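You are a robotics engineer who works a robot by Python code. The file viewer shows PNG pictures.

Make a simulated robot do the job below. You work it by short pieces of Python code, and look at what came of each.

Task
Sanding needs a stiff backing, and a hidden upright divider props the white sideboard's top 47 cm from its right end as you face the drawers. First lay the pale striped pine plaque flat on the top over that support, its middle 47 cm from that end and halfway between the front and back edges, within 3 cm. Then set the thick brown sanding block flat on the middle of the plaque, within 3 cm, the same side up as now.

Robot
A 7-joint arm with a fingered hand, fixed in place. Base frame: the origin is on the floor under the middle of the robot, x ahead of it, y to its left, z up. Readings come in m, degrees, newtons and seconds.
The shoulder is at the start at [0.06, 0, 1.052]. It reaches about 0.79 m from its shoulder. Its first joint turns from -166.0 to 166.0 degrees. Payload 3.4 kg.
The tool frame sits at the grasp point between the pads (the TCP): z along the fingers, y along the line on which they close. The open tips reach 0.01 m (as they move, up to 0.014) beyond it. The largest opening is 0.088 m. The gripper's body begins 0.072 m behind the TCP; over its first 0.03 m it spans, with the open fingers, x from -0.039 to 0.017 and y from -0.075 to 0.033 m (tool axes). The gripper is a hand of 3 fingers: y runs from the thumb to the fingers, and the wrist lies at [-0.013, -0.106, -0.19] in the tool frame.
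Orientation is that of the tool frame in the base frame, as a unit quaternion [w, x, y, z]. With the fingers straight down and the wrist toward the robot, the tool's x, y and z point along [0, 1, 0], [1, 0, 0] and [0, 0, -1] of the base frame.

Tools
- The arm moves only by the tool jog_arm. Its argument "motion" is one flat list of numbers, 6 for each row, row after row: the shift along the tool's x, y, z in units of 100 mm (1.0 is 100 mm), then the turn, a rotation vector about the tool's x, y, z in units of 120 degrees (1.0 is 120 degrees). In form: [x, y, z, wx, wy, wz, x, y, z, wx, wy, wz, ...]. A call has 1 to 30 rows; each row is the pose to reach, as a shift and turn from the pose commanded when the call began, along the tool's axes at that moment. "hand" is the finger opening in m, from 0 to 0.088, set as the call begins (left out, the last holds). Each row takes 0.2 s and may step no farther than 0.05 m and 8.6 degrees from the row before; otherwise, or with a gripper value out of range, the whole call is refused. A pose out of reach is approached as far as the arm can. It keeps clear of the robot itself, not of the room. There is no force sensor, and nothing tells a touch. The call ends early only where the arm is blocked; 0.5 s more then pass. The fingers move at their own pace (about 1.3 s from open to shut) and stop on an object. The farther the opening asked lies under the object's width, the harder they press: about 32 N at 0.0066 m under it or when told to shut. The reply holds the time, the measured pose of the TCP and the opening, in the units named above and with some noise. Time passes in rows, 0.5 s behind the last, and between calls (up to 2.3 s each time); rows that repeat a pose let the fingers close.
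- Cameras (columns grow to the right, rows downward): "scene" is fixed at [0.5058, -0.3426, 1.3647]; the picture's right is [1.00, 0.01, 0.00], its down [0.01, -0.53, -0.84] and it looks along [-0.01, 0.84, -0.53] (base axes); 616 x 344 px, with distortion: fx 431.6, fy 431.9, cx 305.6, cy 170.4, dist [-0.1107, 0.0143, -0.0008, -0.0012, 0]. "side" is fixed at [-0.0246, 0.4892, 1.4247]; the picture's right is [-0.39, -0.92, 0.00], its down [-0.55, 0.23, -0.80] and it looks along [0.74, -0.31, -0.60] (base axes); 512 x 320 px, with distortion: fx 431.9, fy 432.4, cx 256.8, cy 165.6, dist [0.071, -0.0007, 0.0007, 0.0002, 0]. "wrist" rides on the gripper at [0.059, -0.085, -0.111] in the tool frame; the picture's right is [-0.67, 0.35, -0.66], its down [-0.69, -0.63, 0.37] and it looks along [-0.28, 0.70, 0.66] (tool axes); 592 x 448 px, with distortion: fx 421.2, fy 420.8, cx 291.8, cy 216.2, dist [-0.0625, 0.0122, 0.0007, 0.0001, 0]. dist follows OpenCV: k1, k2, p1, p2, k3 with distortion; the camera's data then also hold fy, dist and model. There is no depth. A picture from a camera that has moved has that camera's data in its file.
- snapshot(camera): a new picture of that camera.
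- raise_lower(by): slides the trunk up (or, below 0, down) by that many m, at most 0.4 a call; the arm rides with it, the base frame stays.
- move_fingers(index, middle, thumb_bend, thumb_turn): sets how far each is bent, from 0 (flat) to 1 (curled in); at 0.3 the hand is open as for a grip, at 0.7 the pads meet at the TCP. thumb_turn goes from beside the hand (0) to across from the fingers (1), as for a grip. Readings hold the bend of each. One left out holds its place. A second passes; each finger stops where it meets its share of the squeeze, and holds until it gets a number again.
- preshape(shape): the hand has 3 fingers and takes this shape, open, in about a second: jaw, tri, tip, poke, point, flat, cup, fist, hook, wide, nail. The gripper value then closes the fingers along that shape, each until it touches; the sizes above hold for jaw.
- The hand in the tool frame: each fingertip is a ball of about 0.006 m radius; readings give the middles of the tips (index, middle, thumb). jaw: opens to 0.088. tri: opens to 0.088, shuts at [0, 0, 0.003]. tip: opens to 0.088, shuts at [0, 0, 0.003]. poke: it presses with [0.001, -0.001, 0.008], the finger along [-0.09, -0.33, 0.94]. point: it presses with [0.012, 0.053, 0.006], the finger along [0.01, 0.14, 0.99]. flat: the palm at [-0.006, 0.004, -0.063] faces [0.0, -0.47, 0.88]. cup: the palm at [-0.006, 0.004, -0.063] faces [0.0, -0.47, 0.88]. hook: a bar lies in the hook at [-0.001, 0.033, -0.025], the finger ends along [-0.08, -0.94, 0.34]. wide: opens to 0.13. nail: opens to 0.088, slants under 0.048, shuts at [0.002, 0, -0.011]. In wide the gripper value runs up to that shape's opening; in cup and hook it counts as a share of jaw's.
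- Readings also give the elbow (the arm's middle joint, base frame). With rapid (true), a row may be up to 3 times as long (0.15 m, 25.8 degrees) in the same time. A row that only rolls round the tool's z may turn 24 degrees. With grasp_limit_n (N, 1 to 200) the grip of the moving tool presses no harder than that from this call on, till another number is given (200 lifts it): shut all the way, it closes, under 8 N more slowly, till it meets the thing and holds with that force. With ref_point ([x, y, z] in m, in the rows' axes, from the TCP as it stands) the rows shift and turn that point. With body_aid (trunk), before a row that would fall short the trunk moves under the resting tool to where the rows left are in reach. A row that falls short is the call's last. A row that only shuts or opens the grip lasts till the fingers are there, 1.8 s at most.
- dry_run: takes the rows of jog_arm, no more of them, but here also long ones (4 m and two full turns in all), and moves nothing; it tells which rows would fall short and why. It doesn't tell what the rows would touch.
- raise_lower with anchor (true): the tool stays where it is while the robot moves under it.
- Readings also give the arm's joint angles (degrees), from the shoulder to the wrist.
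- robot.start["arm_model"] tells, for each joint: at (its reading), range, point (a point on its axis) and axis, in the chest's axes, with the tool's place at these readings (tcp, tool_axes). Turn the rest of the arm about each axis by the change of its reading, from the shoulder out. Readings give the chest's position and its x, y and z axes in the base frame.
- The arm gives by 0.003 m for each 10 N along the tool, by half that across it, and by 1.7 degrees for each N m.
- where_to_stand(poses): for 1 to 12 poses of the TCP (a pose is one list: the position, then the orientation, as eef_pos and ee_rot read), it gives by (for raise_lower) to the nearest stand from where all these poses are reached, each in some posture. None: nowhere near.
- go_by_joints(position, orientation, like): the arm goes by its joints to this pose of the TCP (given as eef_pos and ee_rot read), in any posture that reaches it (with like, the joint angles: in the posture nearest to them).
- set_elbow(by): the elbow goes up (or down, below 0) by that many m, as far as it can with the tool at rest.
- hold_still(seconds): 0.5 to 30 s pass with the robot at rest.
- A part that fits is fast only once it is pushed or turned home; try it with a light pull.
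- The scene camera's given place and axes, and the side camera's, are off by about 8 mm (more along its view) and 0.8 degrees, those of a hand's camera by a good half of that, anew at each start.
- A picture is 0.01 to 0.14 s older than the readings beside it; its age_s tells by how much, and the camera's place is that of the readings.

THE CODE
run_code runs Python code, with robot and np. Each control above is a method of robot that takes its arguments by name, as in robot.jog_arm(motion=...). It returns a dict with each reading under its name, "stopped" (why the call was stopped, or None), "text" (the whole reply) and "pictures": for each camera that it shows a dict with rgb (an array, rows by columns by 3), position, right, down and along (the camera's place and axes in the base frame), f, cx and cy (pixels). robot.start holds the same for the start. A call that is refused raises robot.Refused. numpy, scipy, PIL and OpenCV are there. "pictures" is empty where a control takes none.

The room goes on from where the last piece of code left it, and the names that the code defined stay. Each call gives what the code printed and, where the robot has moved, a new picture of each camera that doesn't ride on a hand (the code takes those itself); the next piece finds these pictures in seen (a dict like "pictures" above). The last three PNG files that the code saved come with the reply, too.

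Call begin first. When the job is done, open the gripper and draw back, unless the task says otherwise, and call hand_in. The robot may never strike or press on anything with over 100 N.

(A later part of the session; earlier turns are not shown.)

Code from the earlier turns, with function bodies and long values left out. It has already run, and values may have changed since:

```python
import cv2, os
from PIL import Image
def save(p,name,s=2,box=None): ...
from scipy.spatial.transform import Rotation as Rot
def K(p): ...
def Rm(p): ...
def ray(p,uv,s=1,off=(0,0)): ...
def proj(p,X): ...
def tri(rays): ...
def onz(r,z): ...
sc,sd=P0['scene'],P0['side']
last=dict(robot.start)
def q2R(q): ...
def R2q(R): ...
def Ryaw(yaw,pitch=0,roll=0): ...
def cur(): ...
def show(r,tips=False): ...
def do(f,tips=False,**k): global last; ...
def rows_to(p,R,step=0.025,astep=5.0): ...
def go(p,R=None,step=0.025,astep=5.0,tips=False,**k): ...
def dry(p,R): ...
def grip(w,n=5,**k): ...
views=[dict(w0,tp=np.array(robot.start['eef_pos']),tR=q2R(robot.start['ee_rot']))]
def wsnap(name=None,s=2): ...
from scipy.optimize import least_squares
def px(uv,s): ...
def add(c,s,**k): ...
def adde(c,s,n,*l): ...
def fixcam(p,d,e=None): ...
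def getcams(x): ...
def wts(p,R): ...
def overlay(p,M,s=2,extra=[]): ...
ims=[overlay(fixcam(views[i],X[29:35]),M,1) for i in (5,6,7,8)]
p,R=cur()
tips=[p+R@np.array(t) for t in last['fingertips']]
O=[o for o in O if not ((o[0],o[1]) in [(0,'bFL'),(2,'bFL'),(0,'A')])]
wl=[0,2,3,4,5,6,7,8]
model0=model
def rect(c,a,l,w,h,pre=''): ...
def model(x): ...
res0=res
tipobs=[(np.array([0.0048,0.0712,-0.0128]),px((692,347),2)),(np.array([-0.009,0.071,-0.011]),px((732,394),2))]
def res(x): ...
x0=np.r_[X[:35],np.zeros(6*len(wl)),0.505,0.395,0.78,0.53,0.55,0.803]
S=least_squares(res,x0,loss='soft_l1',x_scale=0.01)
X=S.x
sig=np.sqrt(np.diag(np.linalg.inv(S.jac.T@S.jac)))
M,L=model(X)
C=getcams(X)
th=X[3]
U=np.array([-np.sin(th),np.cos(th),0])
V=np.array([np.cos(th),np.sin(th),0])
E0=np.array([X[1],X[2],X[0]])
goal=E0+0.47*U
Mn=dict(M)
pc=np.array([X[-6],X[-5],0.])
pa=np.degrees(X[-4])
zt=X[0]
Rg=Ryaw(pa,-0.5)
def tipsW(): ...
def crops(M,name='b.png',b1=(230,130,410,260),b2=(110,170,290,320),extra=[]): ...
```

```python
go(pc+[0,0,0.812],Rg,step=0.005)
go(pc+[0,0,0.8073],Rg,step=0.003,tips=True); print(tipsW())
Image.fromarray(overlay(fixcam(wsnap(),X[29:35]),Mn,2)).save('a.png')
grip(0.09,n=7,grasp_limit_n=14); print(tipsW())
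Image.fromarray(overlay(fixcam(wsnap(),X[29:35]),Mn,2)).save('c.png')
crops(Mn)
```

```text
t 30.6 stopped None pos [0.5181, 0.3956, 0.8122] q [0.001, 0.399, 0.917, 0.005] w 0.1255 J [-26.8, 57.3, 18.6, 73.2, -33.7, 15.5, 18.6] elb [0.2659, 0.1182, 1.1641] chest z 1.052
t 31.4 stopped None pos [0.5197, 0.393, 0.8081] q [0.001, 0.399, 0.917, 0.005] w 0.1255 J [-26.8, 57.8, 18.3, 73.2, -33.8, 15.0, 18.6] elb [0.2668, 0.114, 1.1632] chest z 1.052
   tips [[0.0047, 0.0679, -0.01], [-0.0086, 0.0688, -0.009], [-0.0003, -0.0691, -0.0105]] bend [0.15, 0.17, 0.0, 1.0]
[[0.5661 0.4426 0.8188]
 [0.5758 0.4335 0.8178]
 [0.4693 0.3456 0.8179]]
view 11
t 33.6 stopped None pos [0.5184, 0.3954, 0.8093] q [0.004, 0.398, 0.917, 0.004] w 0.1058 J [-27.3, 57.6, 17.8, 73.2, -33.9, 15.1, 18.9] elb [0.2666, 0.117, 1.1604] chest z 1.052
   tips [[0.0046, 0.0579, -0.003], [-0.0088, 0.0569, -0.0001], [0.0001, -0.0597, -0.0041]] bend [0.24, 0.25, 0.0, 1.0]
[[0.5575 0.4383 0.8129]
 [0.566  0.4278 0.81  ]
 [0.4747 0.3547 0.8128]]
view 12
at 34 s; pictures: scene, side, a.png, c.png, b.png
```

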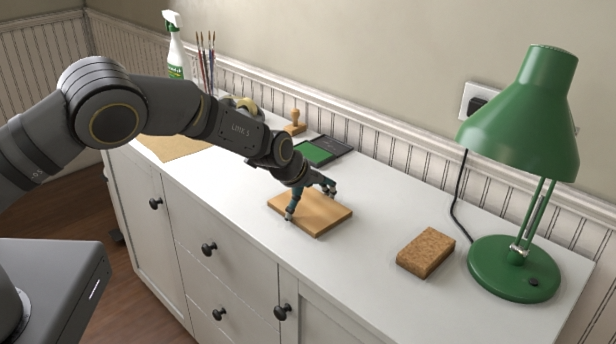

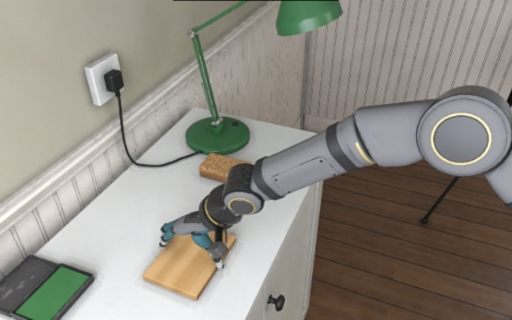

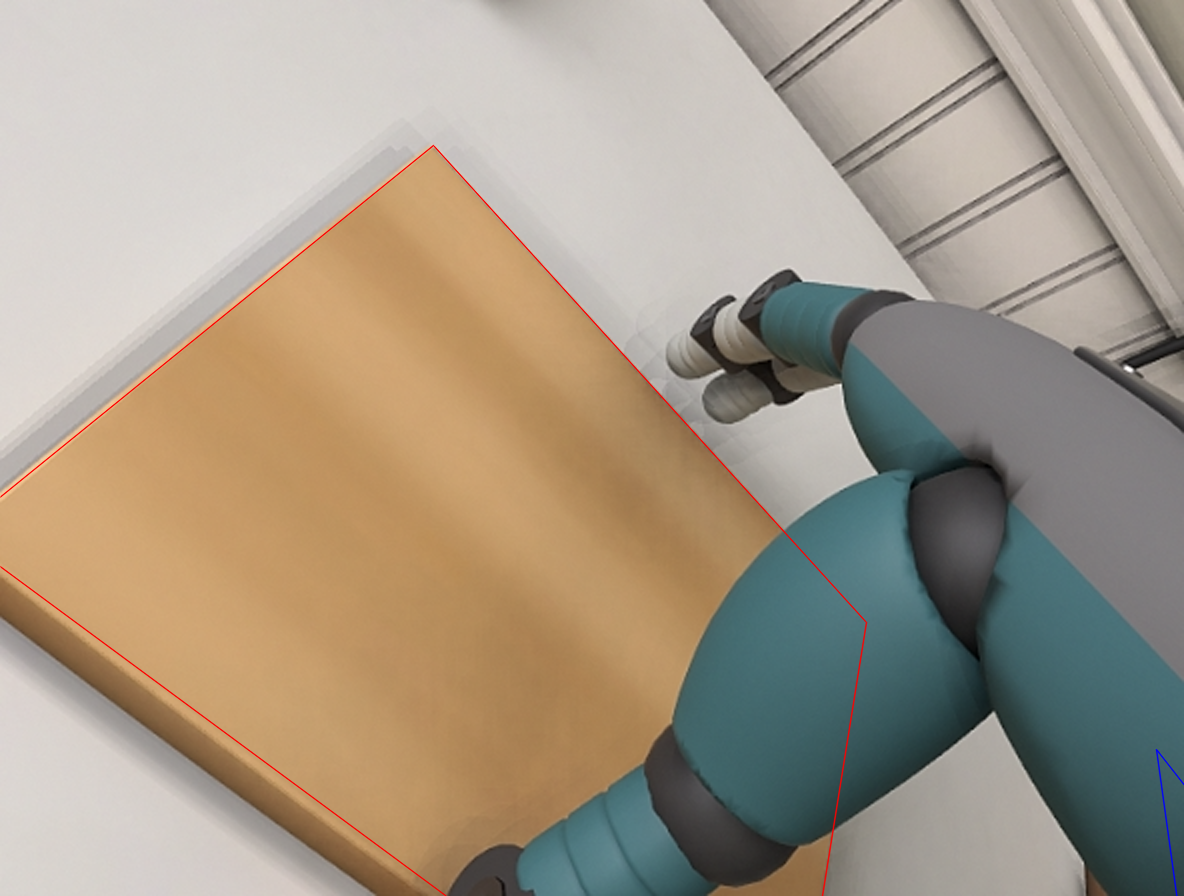

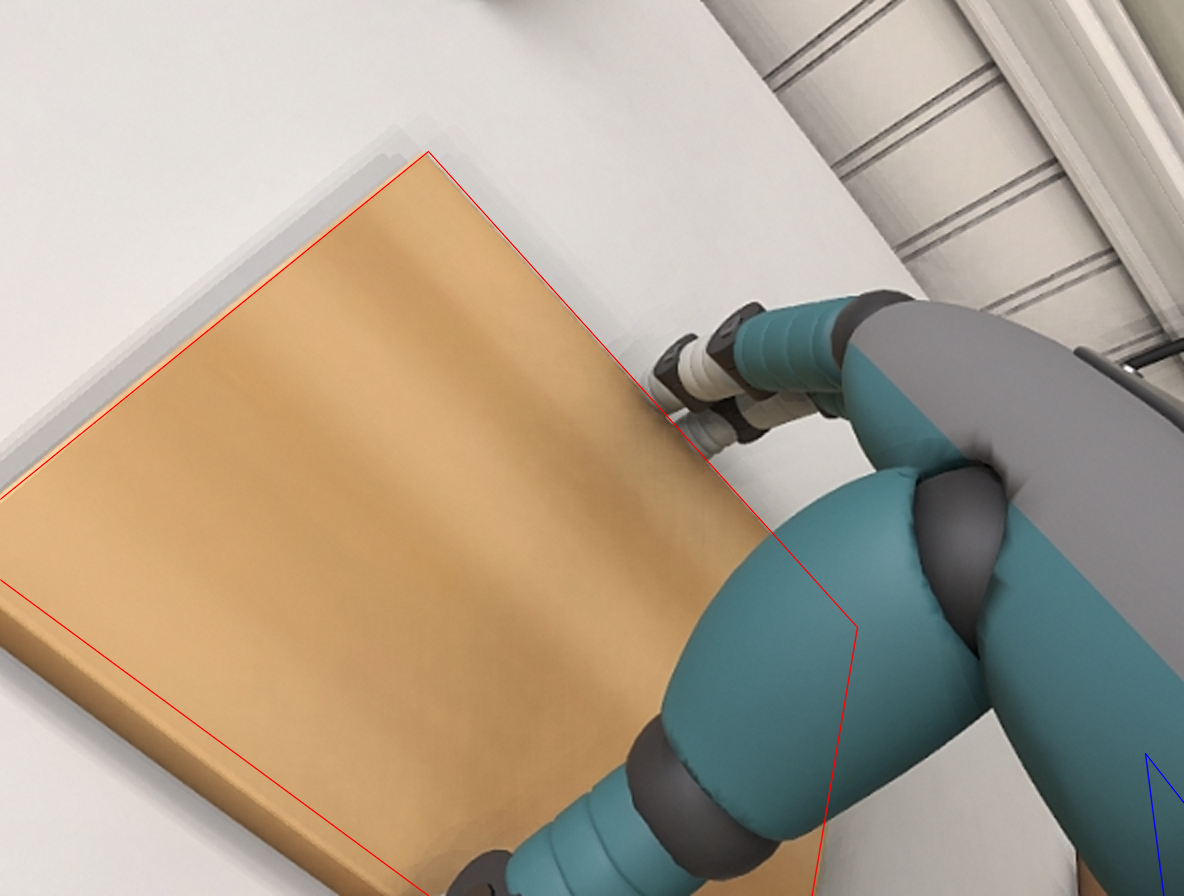

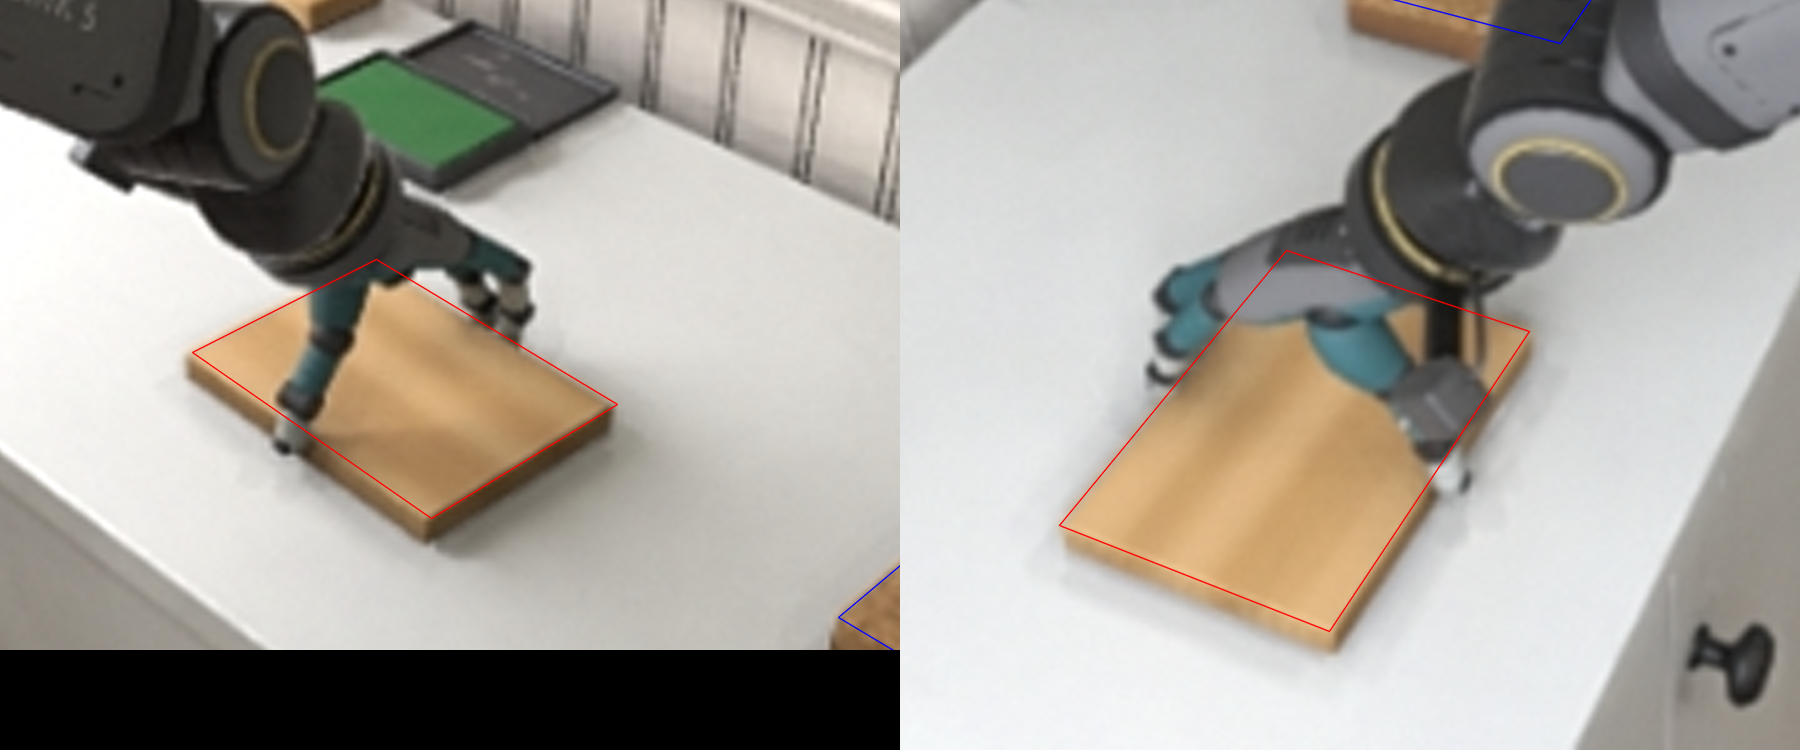

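```python
p,R=cur(); zgrip=p[2]; Rgrip=R
off=R.T@(np.array([pc[0],pc[1],zt])-0.002*V-p); print(off)
go(p+[0,0,0.016],R,step=0.004,tips=True)
do(robot.hold_still,seconds=0.5)
def held(): 
    p,R=cur(); Rr=R@Rgrip.T; c=p+R@off
    m=rect([0,0,0],np.radians(pa),X[8],X[9],X[10]); Mh=dict(M); Mh.update({k:c+Rr@v for k,v in m.items()}); return Mh
Image.fromarray(overlay(fixcam(wsnap(),X[29:35]),held(),2)).save('a.png'); crops(held())
Rp=Rot.from_euler('z',45-pa,degrees=True).as_matrix()@Rgrip
tp=goal-Rp@off; print(tp)
dry(tp+[0,0,0.012],Rp); dry(tp,Rp); dry(tp+0.005*V,Rp); dry(tp+0.01*V,Rp)
```

```text
[-0.0015 -0.0022  0.0049]
t 35.2 stopped None pos [0.5191, 0.3938, 0.8238] q [0.004, 0.398, 0.917, 0.001] w 0.1048 J [-26.5, 55.7, 19.0, 73.7, -33.3, 16.9, 18.1] elb [0.2645, 0.1152, 1.1712] chest z 1.052
   tips [[0.0059, 0.0574, -0.0019], [-0.009, 0.0565, -0.0015], [-0.0016, -0.0611, -0.0034]] bend [0.26, 0.25, 0.0, 1.0]
t 35.7 stopped None pos [0.5191, 0.3937, 0.8239] q [0.004, 0.398, 0.917, 0.001] w 0.1046 J [-26.5, 55.7, 19.0, 73.8, -33.3, 16.8, 18.1] elb [0.2645, 0.1152, 1.1712] chest z 1.052
view 13
[0.5924 0.4161 0.8093]
every row is in reach
fingertips at the last pose, as now bent (base frame): [[0.63, 0.46, 0.824], [0.64, 0.45, 0.823], [0.549, 0.374, 0.824]]
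every row is in reach
fingertips at the last pose, as now bent (base frame): [[0.63, 0.46, 0.812], [0.64, 0.451, 0.811], [0.549, 0.374, 0.812]]
every row is in reach
fingertips at the last pose, as now bent (base frame): [[0.633, 0.464, 0.812], [0.643, 0.454, 0.811], [0.553, 0.378, 0.812]]
would fall short: row 4 (row 4: the arm is stretched; short by 0.007 m and 0.0 degrees; no clear posture reaches the last pose from here; it does with the tool turned by [21.0, -21.0, 0.0] degrees about the base axes; with body_aid the robot looks for a place from which the rows are in reach)
fingertips at the last pose, as now bent (base frame): [[0.637, 0.467, 0.812], [0.647, 0.458, 0.811], [0.556, 0.381, 0.812]]
at 36 s; pictures: scene, side, a.png, b.png
```

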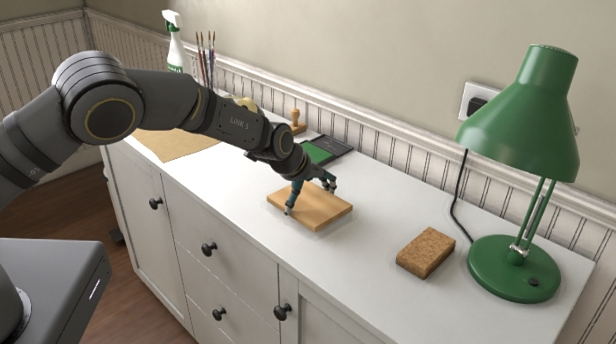

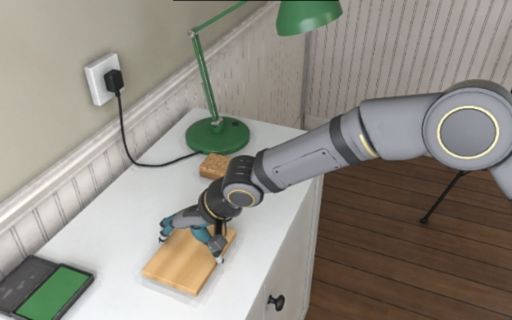

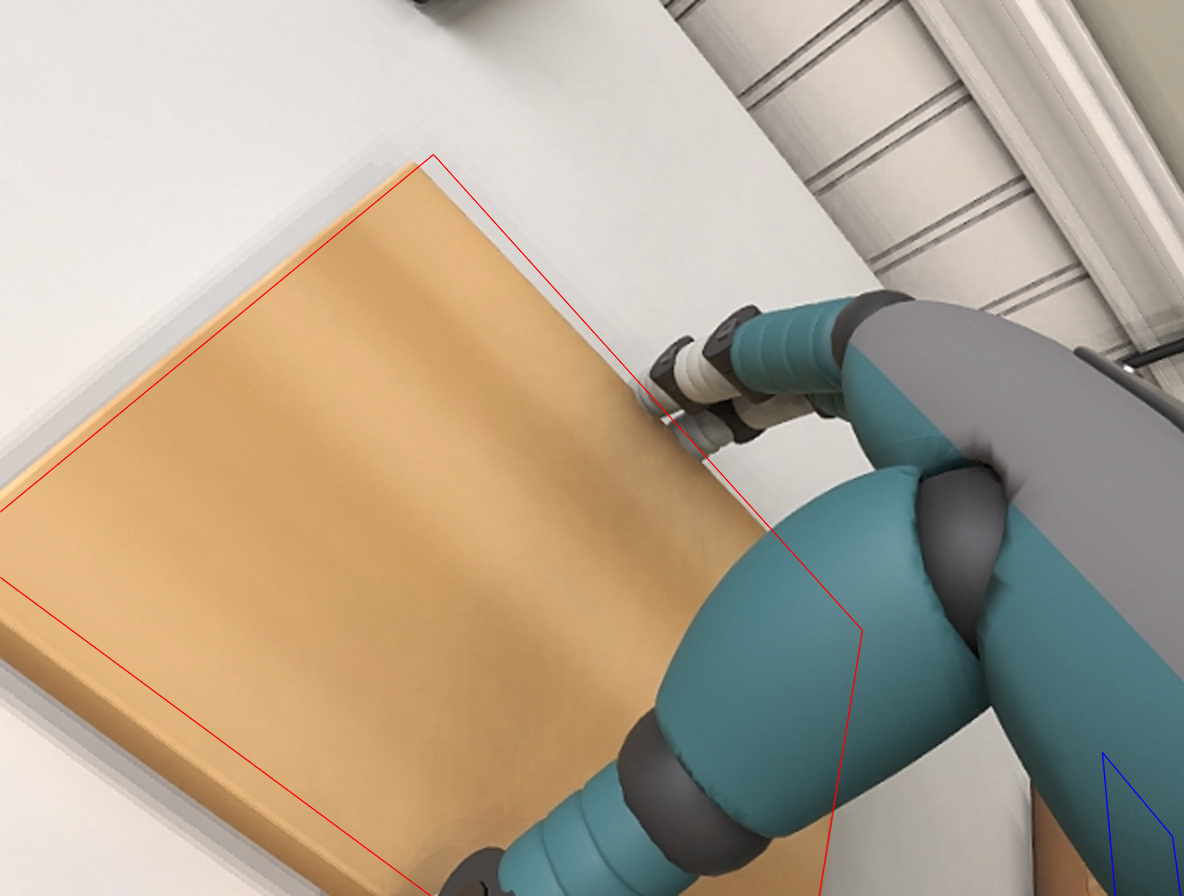

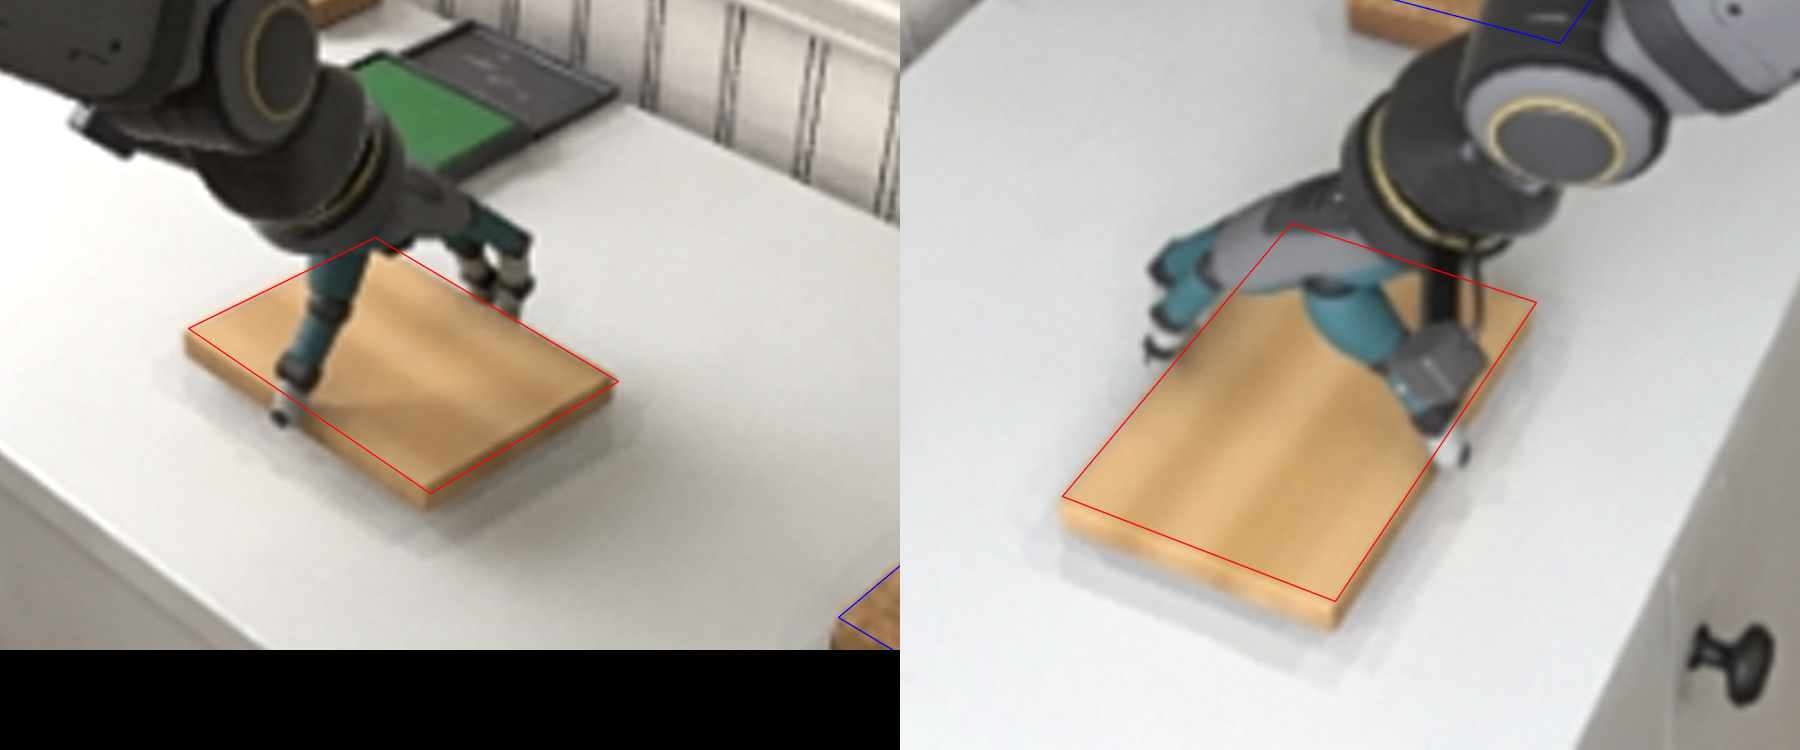

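```python
Rp=Rot.from_euler('z',44.3-pa,degrees=True).as_matrix()@Rgrip
go(tp-0.02*V+[0,0,0.014],Rp,step=0.008)
go(tp+[0,0,0.010],Rp,step=0.004,tips=True)
do(robot.hold_still,seconds=0.5)
Mg=dict(M); Mg.update(rect(goal,th,X[8],X[9],X[10]))
Image.fromarray(overlay(fixcam(wsnap(),X[29:35]),held(),2)).save('a.png'); crops(Mg,b1=(260,120,440,250),b2=(80,150,260,300))
```

```text
t 37.8 stopped None pos [0.5787, 0.4019, 0.8238] q [0.002, 0.388, 0.922, 0.008] w 0.1046 J [-22.9, 71.1, 28.8, 47.8, -31.1, 28.7, 2.3] elb [0.2907, 0.1165, 1.1098] chest z 1.052
t 39.5 stopped None pos [0.591, 0.4138, 0.817] q [0.005, 0.387, 0.922, 0.003] w 0.1046 J [-27.4, 80.8, 30.9, 29.2, -30.1, 36.7, -3.1] elb [0.2817, 0.1339, 1.0644] chest z 1.052
   tips [[0.0057, 0.0576, -0.0017], [-0.0086, 0.0577, -0.0017], [0.0004, -0.0601, -0.0042]] bend [0.25, 0.25, 0.0, 1.0]
t 40.0 stopped None pos [0.5912, 0.4138, 0.817] q [0.005, 0.387, 0.922, 0.003] w 0.1046 J [-27.4, 80.7, 30.8, 29.2, -30.1, 36.6, -3.1] elb [0.2817, 0.1339, 1.0644] chest z 1.052
view 14
at 40 s; pictures: scene, side, a.png, b.png
```

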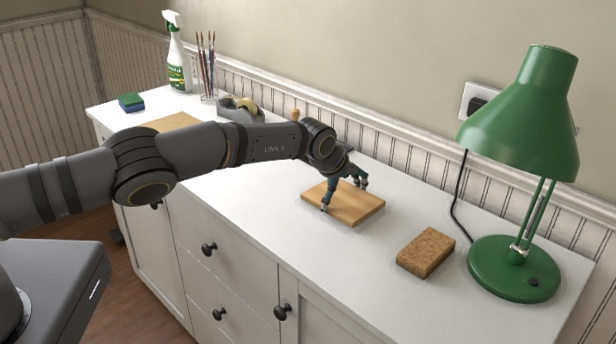

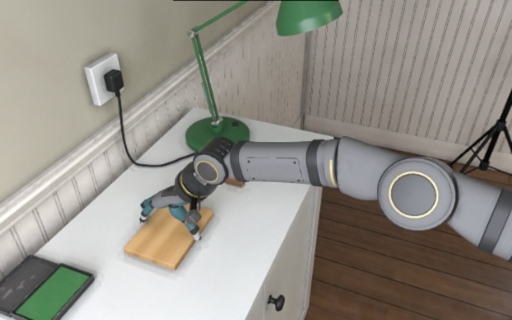

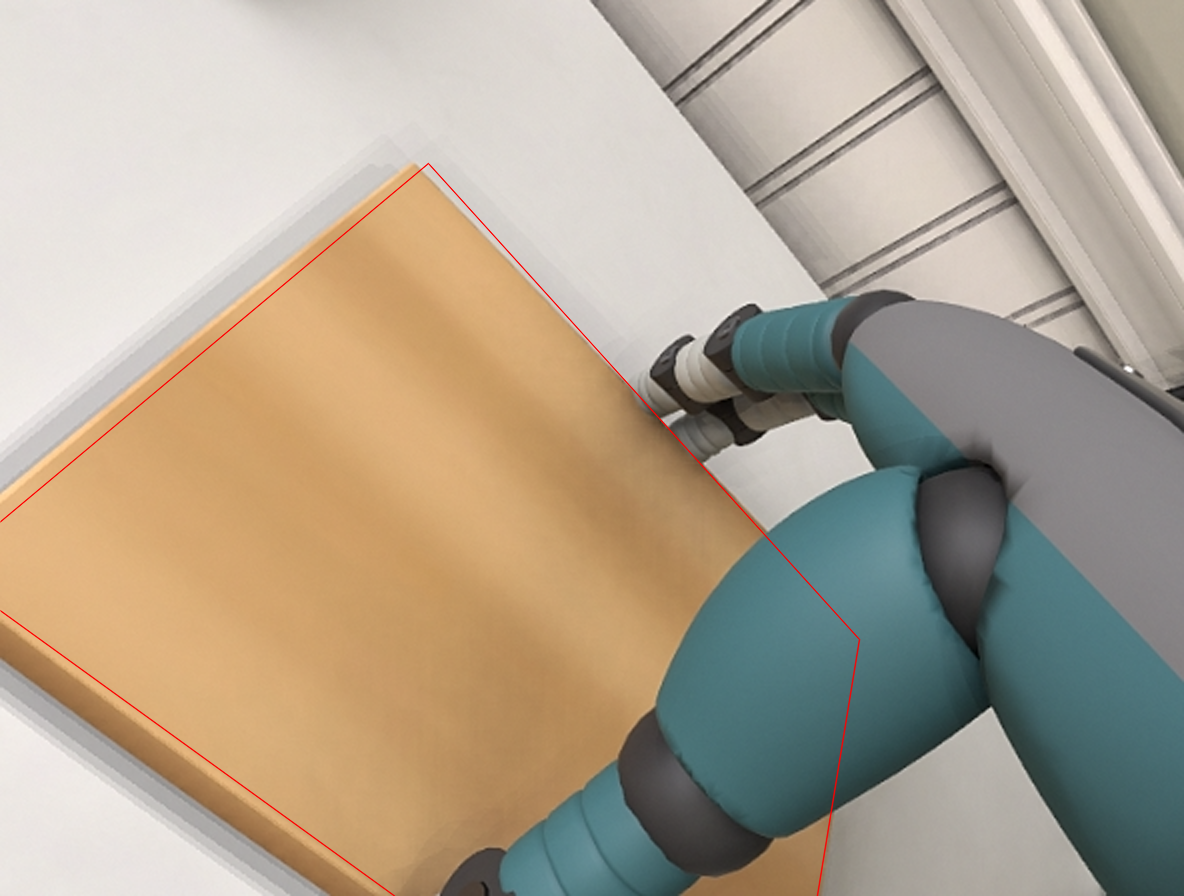

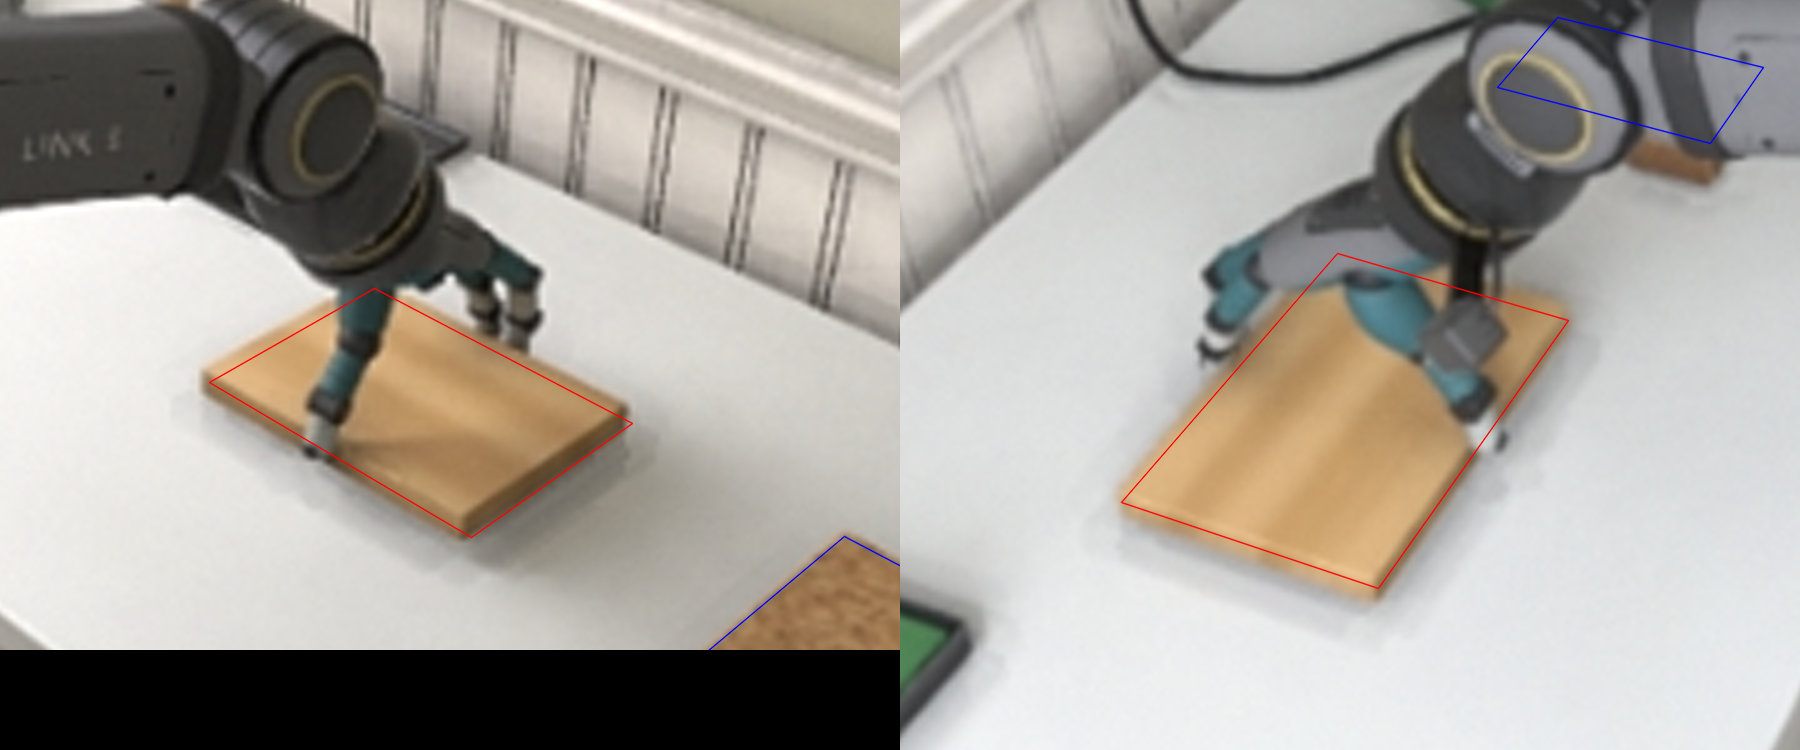

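```python
p,R=cur()
go([p[0],p[1],0.8083],R,step=0.002,tips=True)
grip(0.13,n=5)
p,R=cur()
go(p+[0,0,0.04],R,step=0.008)
go(p+[0,0,0.12]-0.10*V,R,step=0.02); do(robot.hold_still,seconds=0.5)
Image.fromarray(overlay(fixcam(wsnap(),X[29:35]),Mg,2)).save('a.png'); crops(Mg,b1=(260,120,440,250),b2=(80,150,260,300))
```

```text
t 41.2 stopped None pos [0.5932, 0.4164, 0.8102] q [0.005, 0.387, 0.922, 0.003] w 0.1045 J [-28.1, 82.8, 31.1, 26.5, -29.9, 37.0, -4.0] elb [0.2817, 0.1376, 1.0534] chest z 1.052
   tips [[0.0048, 0.0576, -0.0013], [-0.0086, 0.0577, -0.0017], [0.0004, -0.0601, -0.0042]] bend [0.25, 0.25, 0.0, 1.0]
t 43.3 stopped None pos [0.5921, 0.4152, 0.8091] q [0.005, 0.387, 0.922, 0.003] w 0.1297 J [-28.2, 83.1, 31.1, 26.2, -29.9, 37.0, -4.1] elb [0.2843, 0.1394, 1.0543] chest z 1.052
   tips [[0.0055, 0.0707, -0.012], [-0.0086, 0.0714, -0.011], [0.0006, -0.0707, -0.0132]] bend [0.13, 0.15, 0.0, 1.0]
t 45.0 stopped None pos [0.5921, 0.4163, 0.8495] q [0.005, 0.387, 0.922, 0.003] w 0.1297 J [-27.3, 77.4, 30.9, 29.7, -29.4, 39.5, -3.0] elb [0.2848, 0.1348, 1.0787] chest z 1.052
t 46.8 stopped None pos [0.5205, 0.3451, 0.9312] q [0.006, 0.387, 0.922, 0.004] w 0.1297 J [-11.4, 40.4, 31.7, 82.7, -26.7, 25.7, 5.7] elb [0.2422, 0.0528, 1.2332] chest z 1.052
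t 47.3 stopped None pos [0.5206, 0.3449, 0.9311] q [0.005, 0.386, 0.922, 0.003] w 0.1297 J [-11.4, 40.5, 31.7, 82.5, -26.6, 25.9, 5.6] elb [0.2422, 0.0528, 1.2332] chest z 1.052
view 15
at 47 s; pictures: scene, side, a.png, b.png
```

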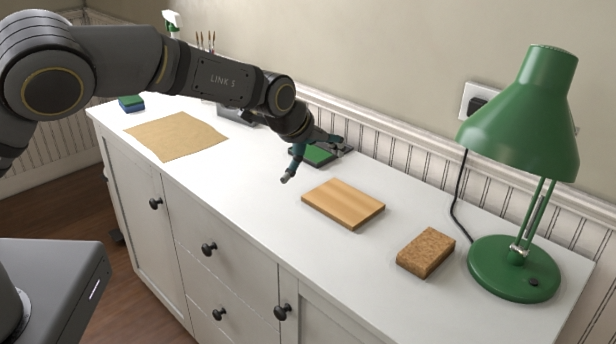

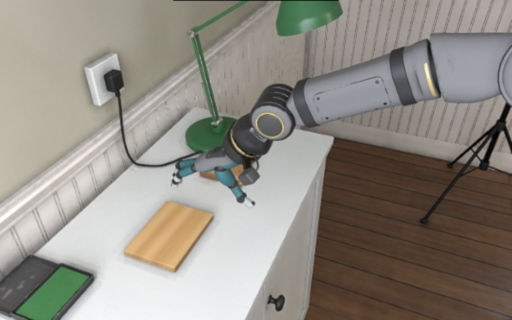

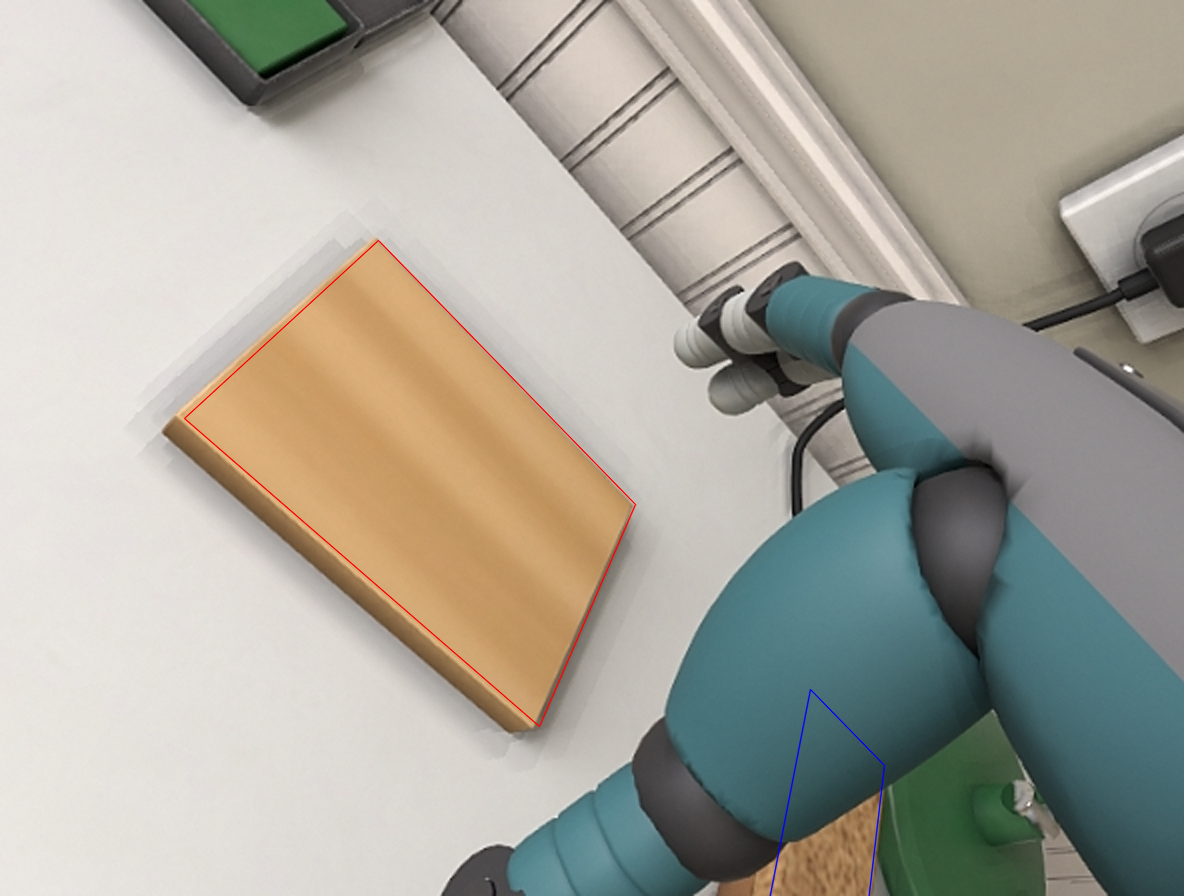

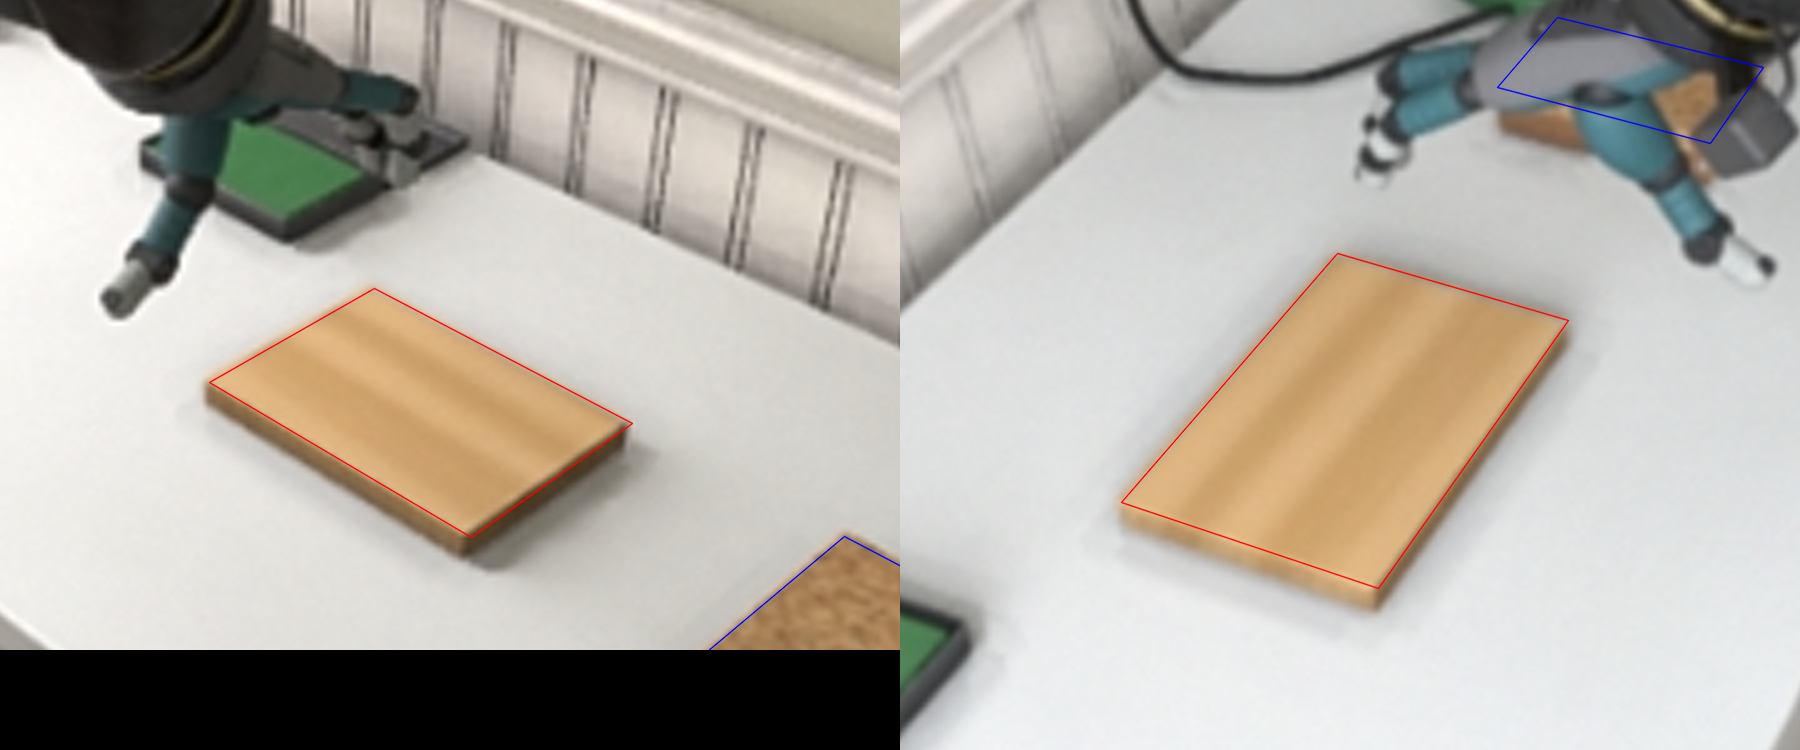

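```python
csc=fixcam(sc,X[17:23]); csd=fixcam(sd,X[23:29])
def uv_(p): return np.array([(p-E0)@U,(p-E0)@V])
bc=np.array([X[11],X[12],zt]); print('block',uv_(bc))
pts=[onz(ray(csc,u,3),zt+0.008) for u in [(1402,785),(1430,850),(1500,893),(1580,908),(1660,885),(1683,835)]]+[onz(ray(csd,u,3),zt+0.008) for u in [(556,412),(590,450),(660,462),(725,442),(749,408)]]
Q=np.array([uv_(p) for p in pts]); print(Q)
f=least_squares(lambda c:np.linalg.norm(Q-c[:2],axis=1)-c[2],[0.1,0.04,0.08]); print('lamp base',f.x)
ba=np.degrees(X[13])
for pitch,roll in [(0,45),(-4,45),(-4,40),(-6,35)]:
    R=Ryaw(ba-90,0,roll)@Rot.from_euler('x',0).as_matrix()
    R=Rot.from_rotvec(np.radians(pitch)*V).as_matrix()@R
    print(pitch,roll,R[:,1],R[:,2])
    for dz in (0.02,0.08):
        t=bc+[0,0,dz]; w=t+R@np.array([-0.013,-0.106,-0.19]); print('  ',w,np.linalg.norm(w-[0.06,0,1.052]),np.linalg.norm(w-[0.06,0,1.0]),wts(t,R))
dry([0.60,0.25,0.93],Ryaw(ba-90,0,45))
```

```text
block [ 0.252  -0.0153]
[[ 0.1856  0.0227]
 [ 0.1471 -0.0155]
 [ 0.1017 -0.018 ]
 [ 0.0626  0.0033]
 [ 0.0338  0.0533]
 [ 0.0372  0.1043]
 [ 0.1609  0.1447]
 [ 0.2006  0.0903]
 [ 0.1941  0.0293]
 [ 0.1473 -0.0082]
 [ 0.0915 -0.0066]]
lamp base [0.1172 0.0703 0.086 ]
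0 45 [ 0.7048 -0.7094  0.    ] [ 0.5016  0.4984 -0.7071]
   [0.5587 0.2225 0.9495] 0.5555881394752634 0.5483825094051842 by: -0.1
   [0.5587 0.2225 1.0095] 0.5477038986583151 0.546136206913129 by: None
-4 45 [ 0.7031 -0.7076  0.0698] [ 0.5365  0.4635 -0.7052]
   [0.5527 0.2285 0.9418] 0.5541543566039743 0.5461945546345225 by: -0.1
   [0.5527 0.2285 1.0018] 0.5453998724154131 0.5430860534022105 by: 0.0
-4 40 [ 0.7031 -0.7076  0.0698] [ 0.4937  0.4153 -0.764 ]
   [0.5602 0.2371 0.9538] 0.562226279577451 0.5555075092539843 by: None
   [0.5602 0.2371 1.0138] 0.5548993057420056 0.5537539552030515 by: None
-6 35 [ 0.701  -0.7055  0.1045] [ 0.4674  0.3437 -0.8145]
   [0.5651 0.2499 0.9606] 0.5708931205629968 0.5649054278180762 by: None
   [0.5651 0.2499 1.0206] 0.5644039896183571 0.5639069522264164 by: None
every row is in reach
fingertips at the last pose, as now bent (base frame): [[0.646, 0.196, 0.94], [0.64, 0.189, 0.93], [0.544, 0.293, 0.938]]
at 47 s; pictures: scene, side
```

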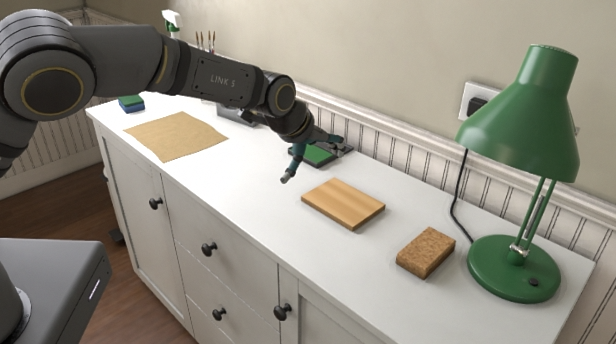

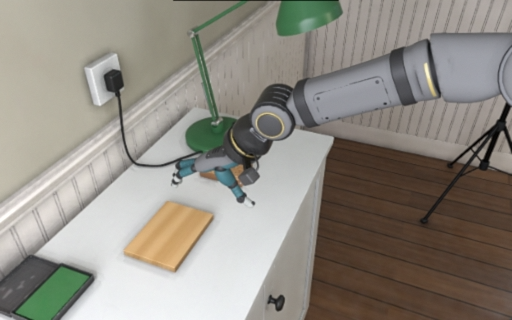

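```python
do(robot.preshape,shape='jaw',tips=True)
Rb=Rot.from_rotvec(np.radians(-2)*V).as_matrix()@Ryaw(ba-90,0,45)
go([0.56,0.26,0.94],Rb,step=0.02,astep=4.5)
tb=bc-0.003*V+[0,0,0.0195]
go(tb-0.07*V+[0,0,0.075],Rb,step=0.015); do(robot.hold_still,seconds=0.5)
Image.fromarray(overlay(fixcam(wsnap(),X[29:35]),Mg,2)).save('a.png'); crops(Mg,b1=(320,170,500,300),b2=(140,100,320,250))
dry(tb,Rb)
```

```text
t 48.2 stopped None pos [0.5207, 0.3449, 0.9311] q [0.005, 0.386, 0.922, 0.003] w 0.0865 J [-11.4, 40.5, 31.7, 82.5, -26.6, 25.9, 5.6] elb [0.2422, 0.0528, 1.2332] chest z 1.052
   tips [[0.0042, 0.0494, 0.0022], [-0.0095, 0.052, 0.0024], [0.0005, -0.0514, 0.0002]] bend [0.3, 0.29, 0.26, 0.98]
t 53.8 stopped None pos [0.5605, 0.2586, 0.9378] q [-0.129, 0.851, 0.359, 0.361] w 0.0802 J [-86.9, 52.4, -64.4, 106.7, 30.0, 2.9, 83.8] elb [0.1016, 0.211, 1.1974] chest z 1.052
t 56.4 stopped None pos [0.6823, 0.1974, 0.8963] q [-0.133, 0.853, 0.357, 0.357] w 0.0802 J [-49.7, 58.0, -42.2, 81.7, 24.3, 0.3, 76.1] elb [0.2304, 0.1663, 1.1687] chest z 1.052
t 56.9 stopped None pos [0.6822, 0.1972, 0.8963] q [-0.132, 0.853, 0.356, 0.358] w 0.0802 J [-49.8, 58.0, -42.3, 81.8, 24.3, 0.3, 76.1] elb [0.2304, 0.1663, 1.1687] chest z 1.052
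view 16
every row is in reach
fingertips at the last pose, as now bent (base frame): [[0.773, 0.215, 0.83], [0.767, 0.209, 0.819], [0.698, 0.283, 0.824]]
at 58 s; pictures: scene, side, a.png, b.png
```

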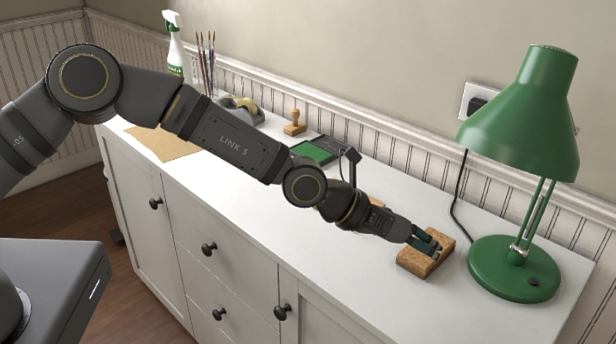

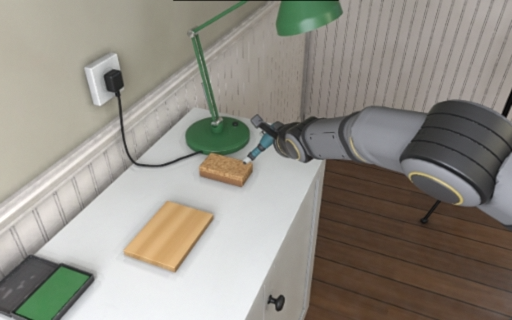

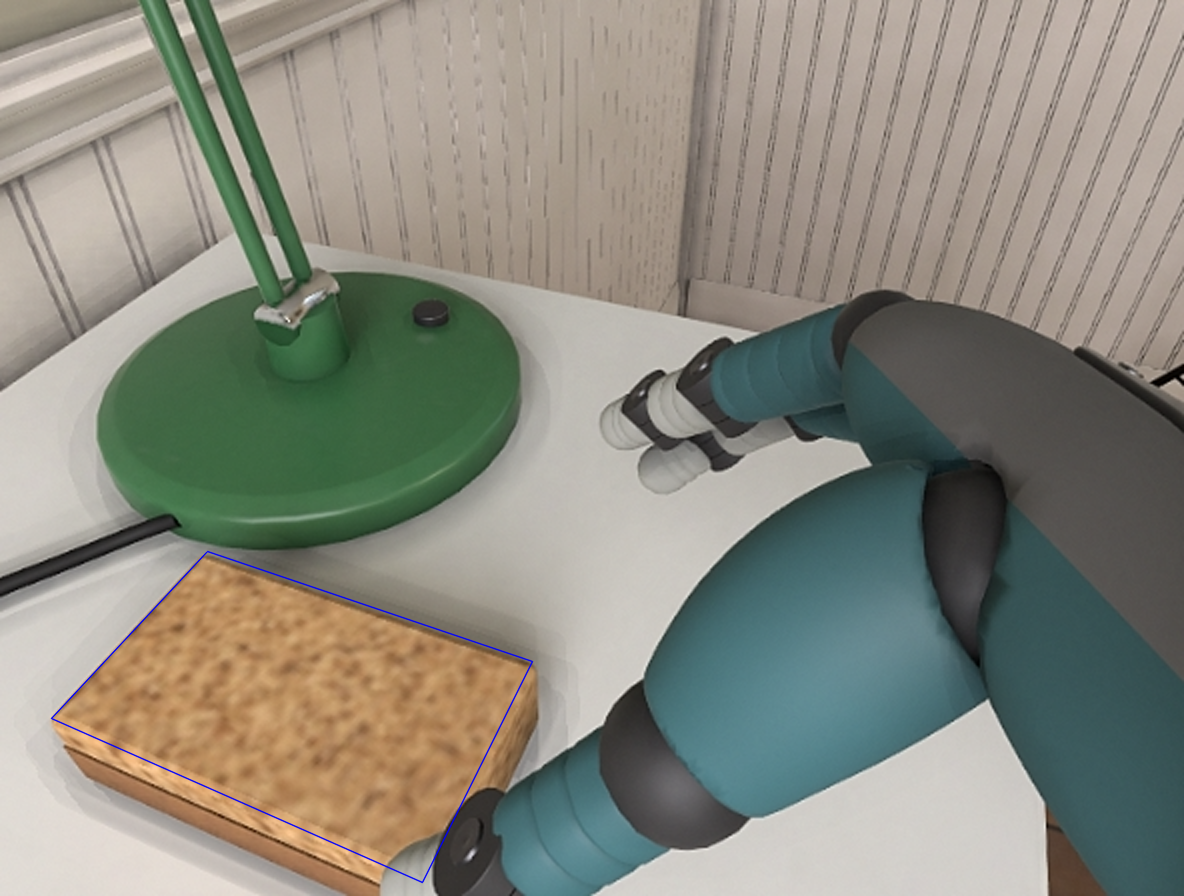

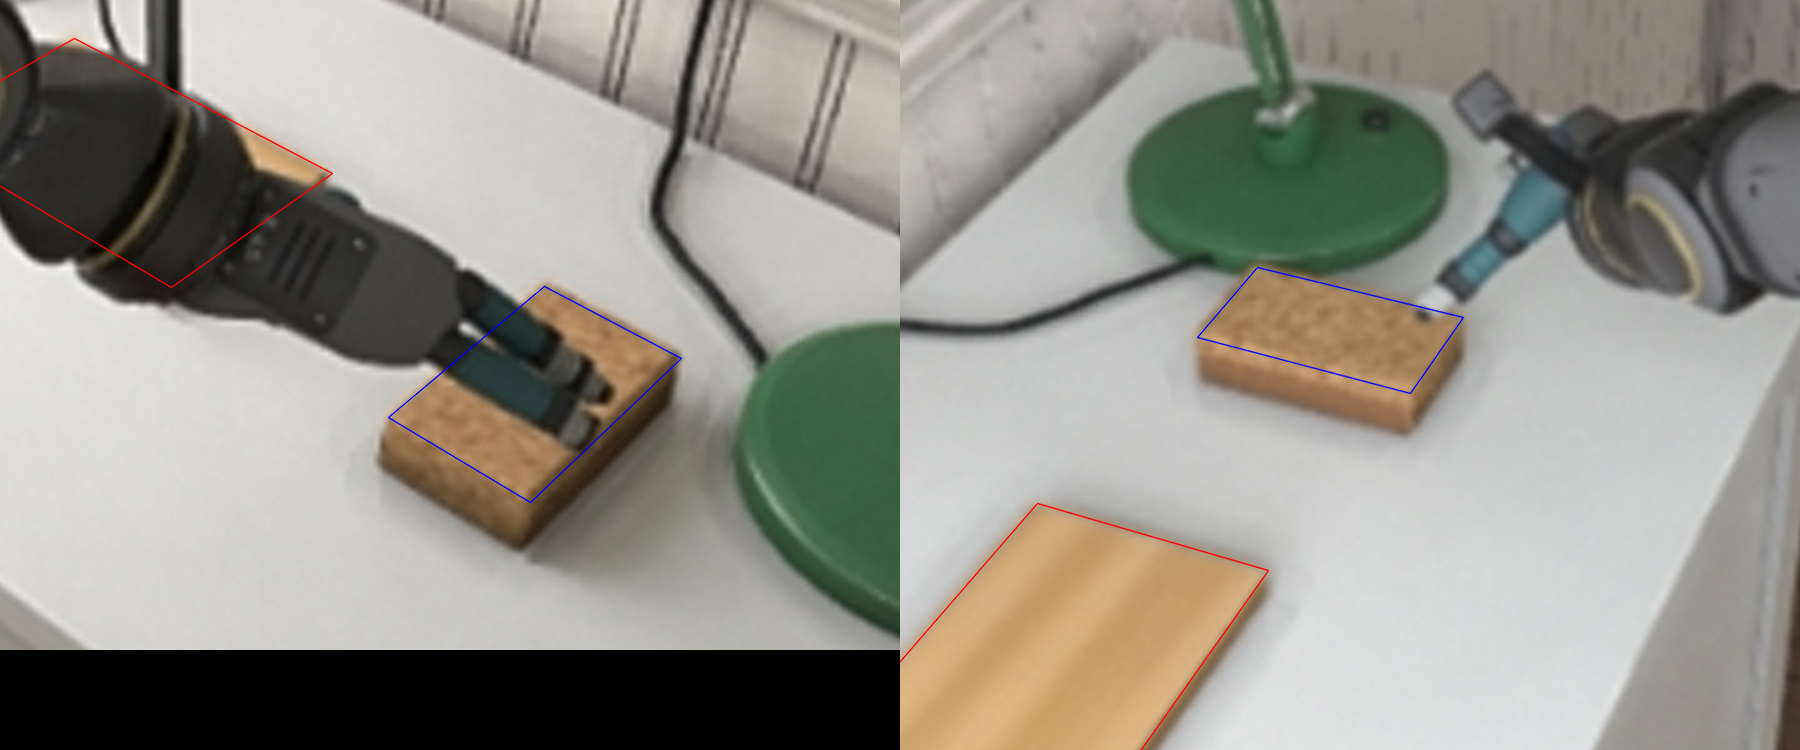

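```python
print('right end seen from here (u,v):',[uv_(onz(ray(fixcam(views[16],X[29:35]),u,2),zt)) for u in [(330,247),(560,293),(750,331)]],'back',uv_(onz(ray(fixcam(views[16],X[29:35]),(100,325),2),zt)))
tb=tb+0.001*U-0.001*V
go(tb-0.015*V+[0,0,0.028],Rb,step=0.01,hand=0.088,tips=True); do(robot.hold_still,seconds=0.5)
print([np.r_[uv_(t)-uv_(bc),t[2]-zt] for t in tipsW()])
Image.fromarray(overlay(fixcam(wsnap(),X[29:35]),Mg,2)).save('a.png'); crops(Mg,b1=(320,170,500,300),b2=(140,100,320,250))
```

```text
right end seen from here (u,v): [array([0.0047, 0.1432]), array([0.0048, 0.0099]), array([ 0.004 , -0.0848])] back [0.1089 0.2029]
t 62.6 stopped None pos [0.7233, 0.2355, 0.856] q [-0.13, 0.852, 0.357, 0.36] w 0.0802 J [-48.1, 77.2, -50.4, 58.5, 30.1, 9.4, 85.2] elb [0.2549, 0.175, 1.0863] chest z 1.052
   tips [[0.0042, 0.0494, 0.0022], [-0.009, 0.0492, 0.0038], [-0.0002, -0.0507, 0.0007]] bend [0.3, 0.3, 0.37, 0.98]
t 63.1 stopped None pos [0.7232, 0.2357, 0.8561] q [-0.13, 0.852, 0.358, 0.36] w 0.0802 J [-48.1, 77.1, -50.4, 58.6, 30.1, 9.4, 85.2] elb [0.2504, 0.1751, 1.0901] chest z 1.052
[array([-0.0499, -0.0132,  0.0549]), array([-0.05  , -0.0214,  0.0445]), array([ 0.0501, -0.0169,  0.0493])]
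view 17
at 64 s; pictures: scene, side, a.png, b.png
```

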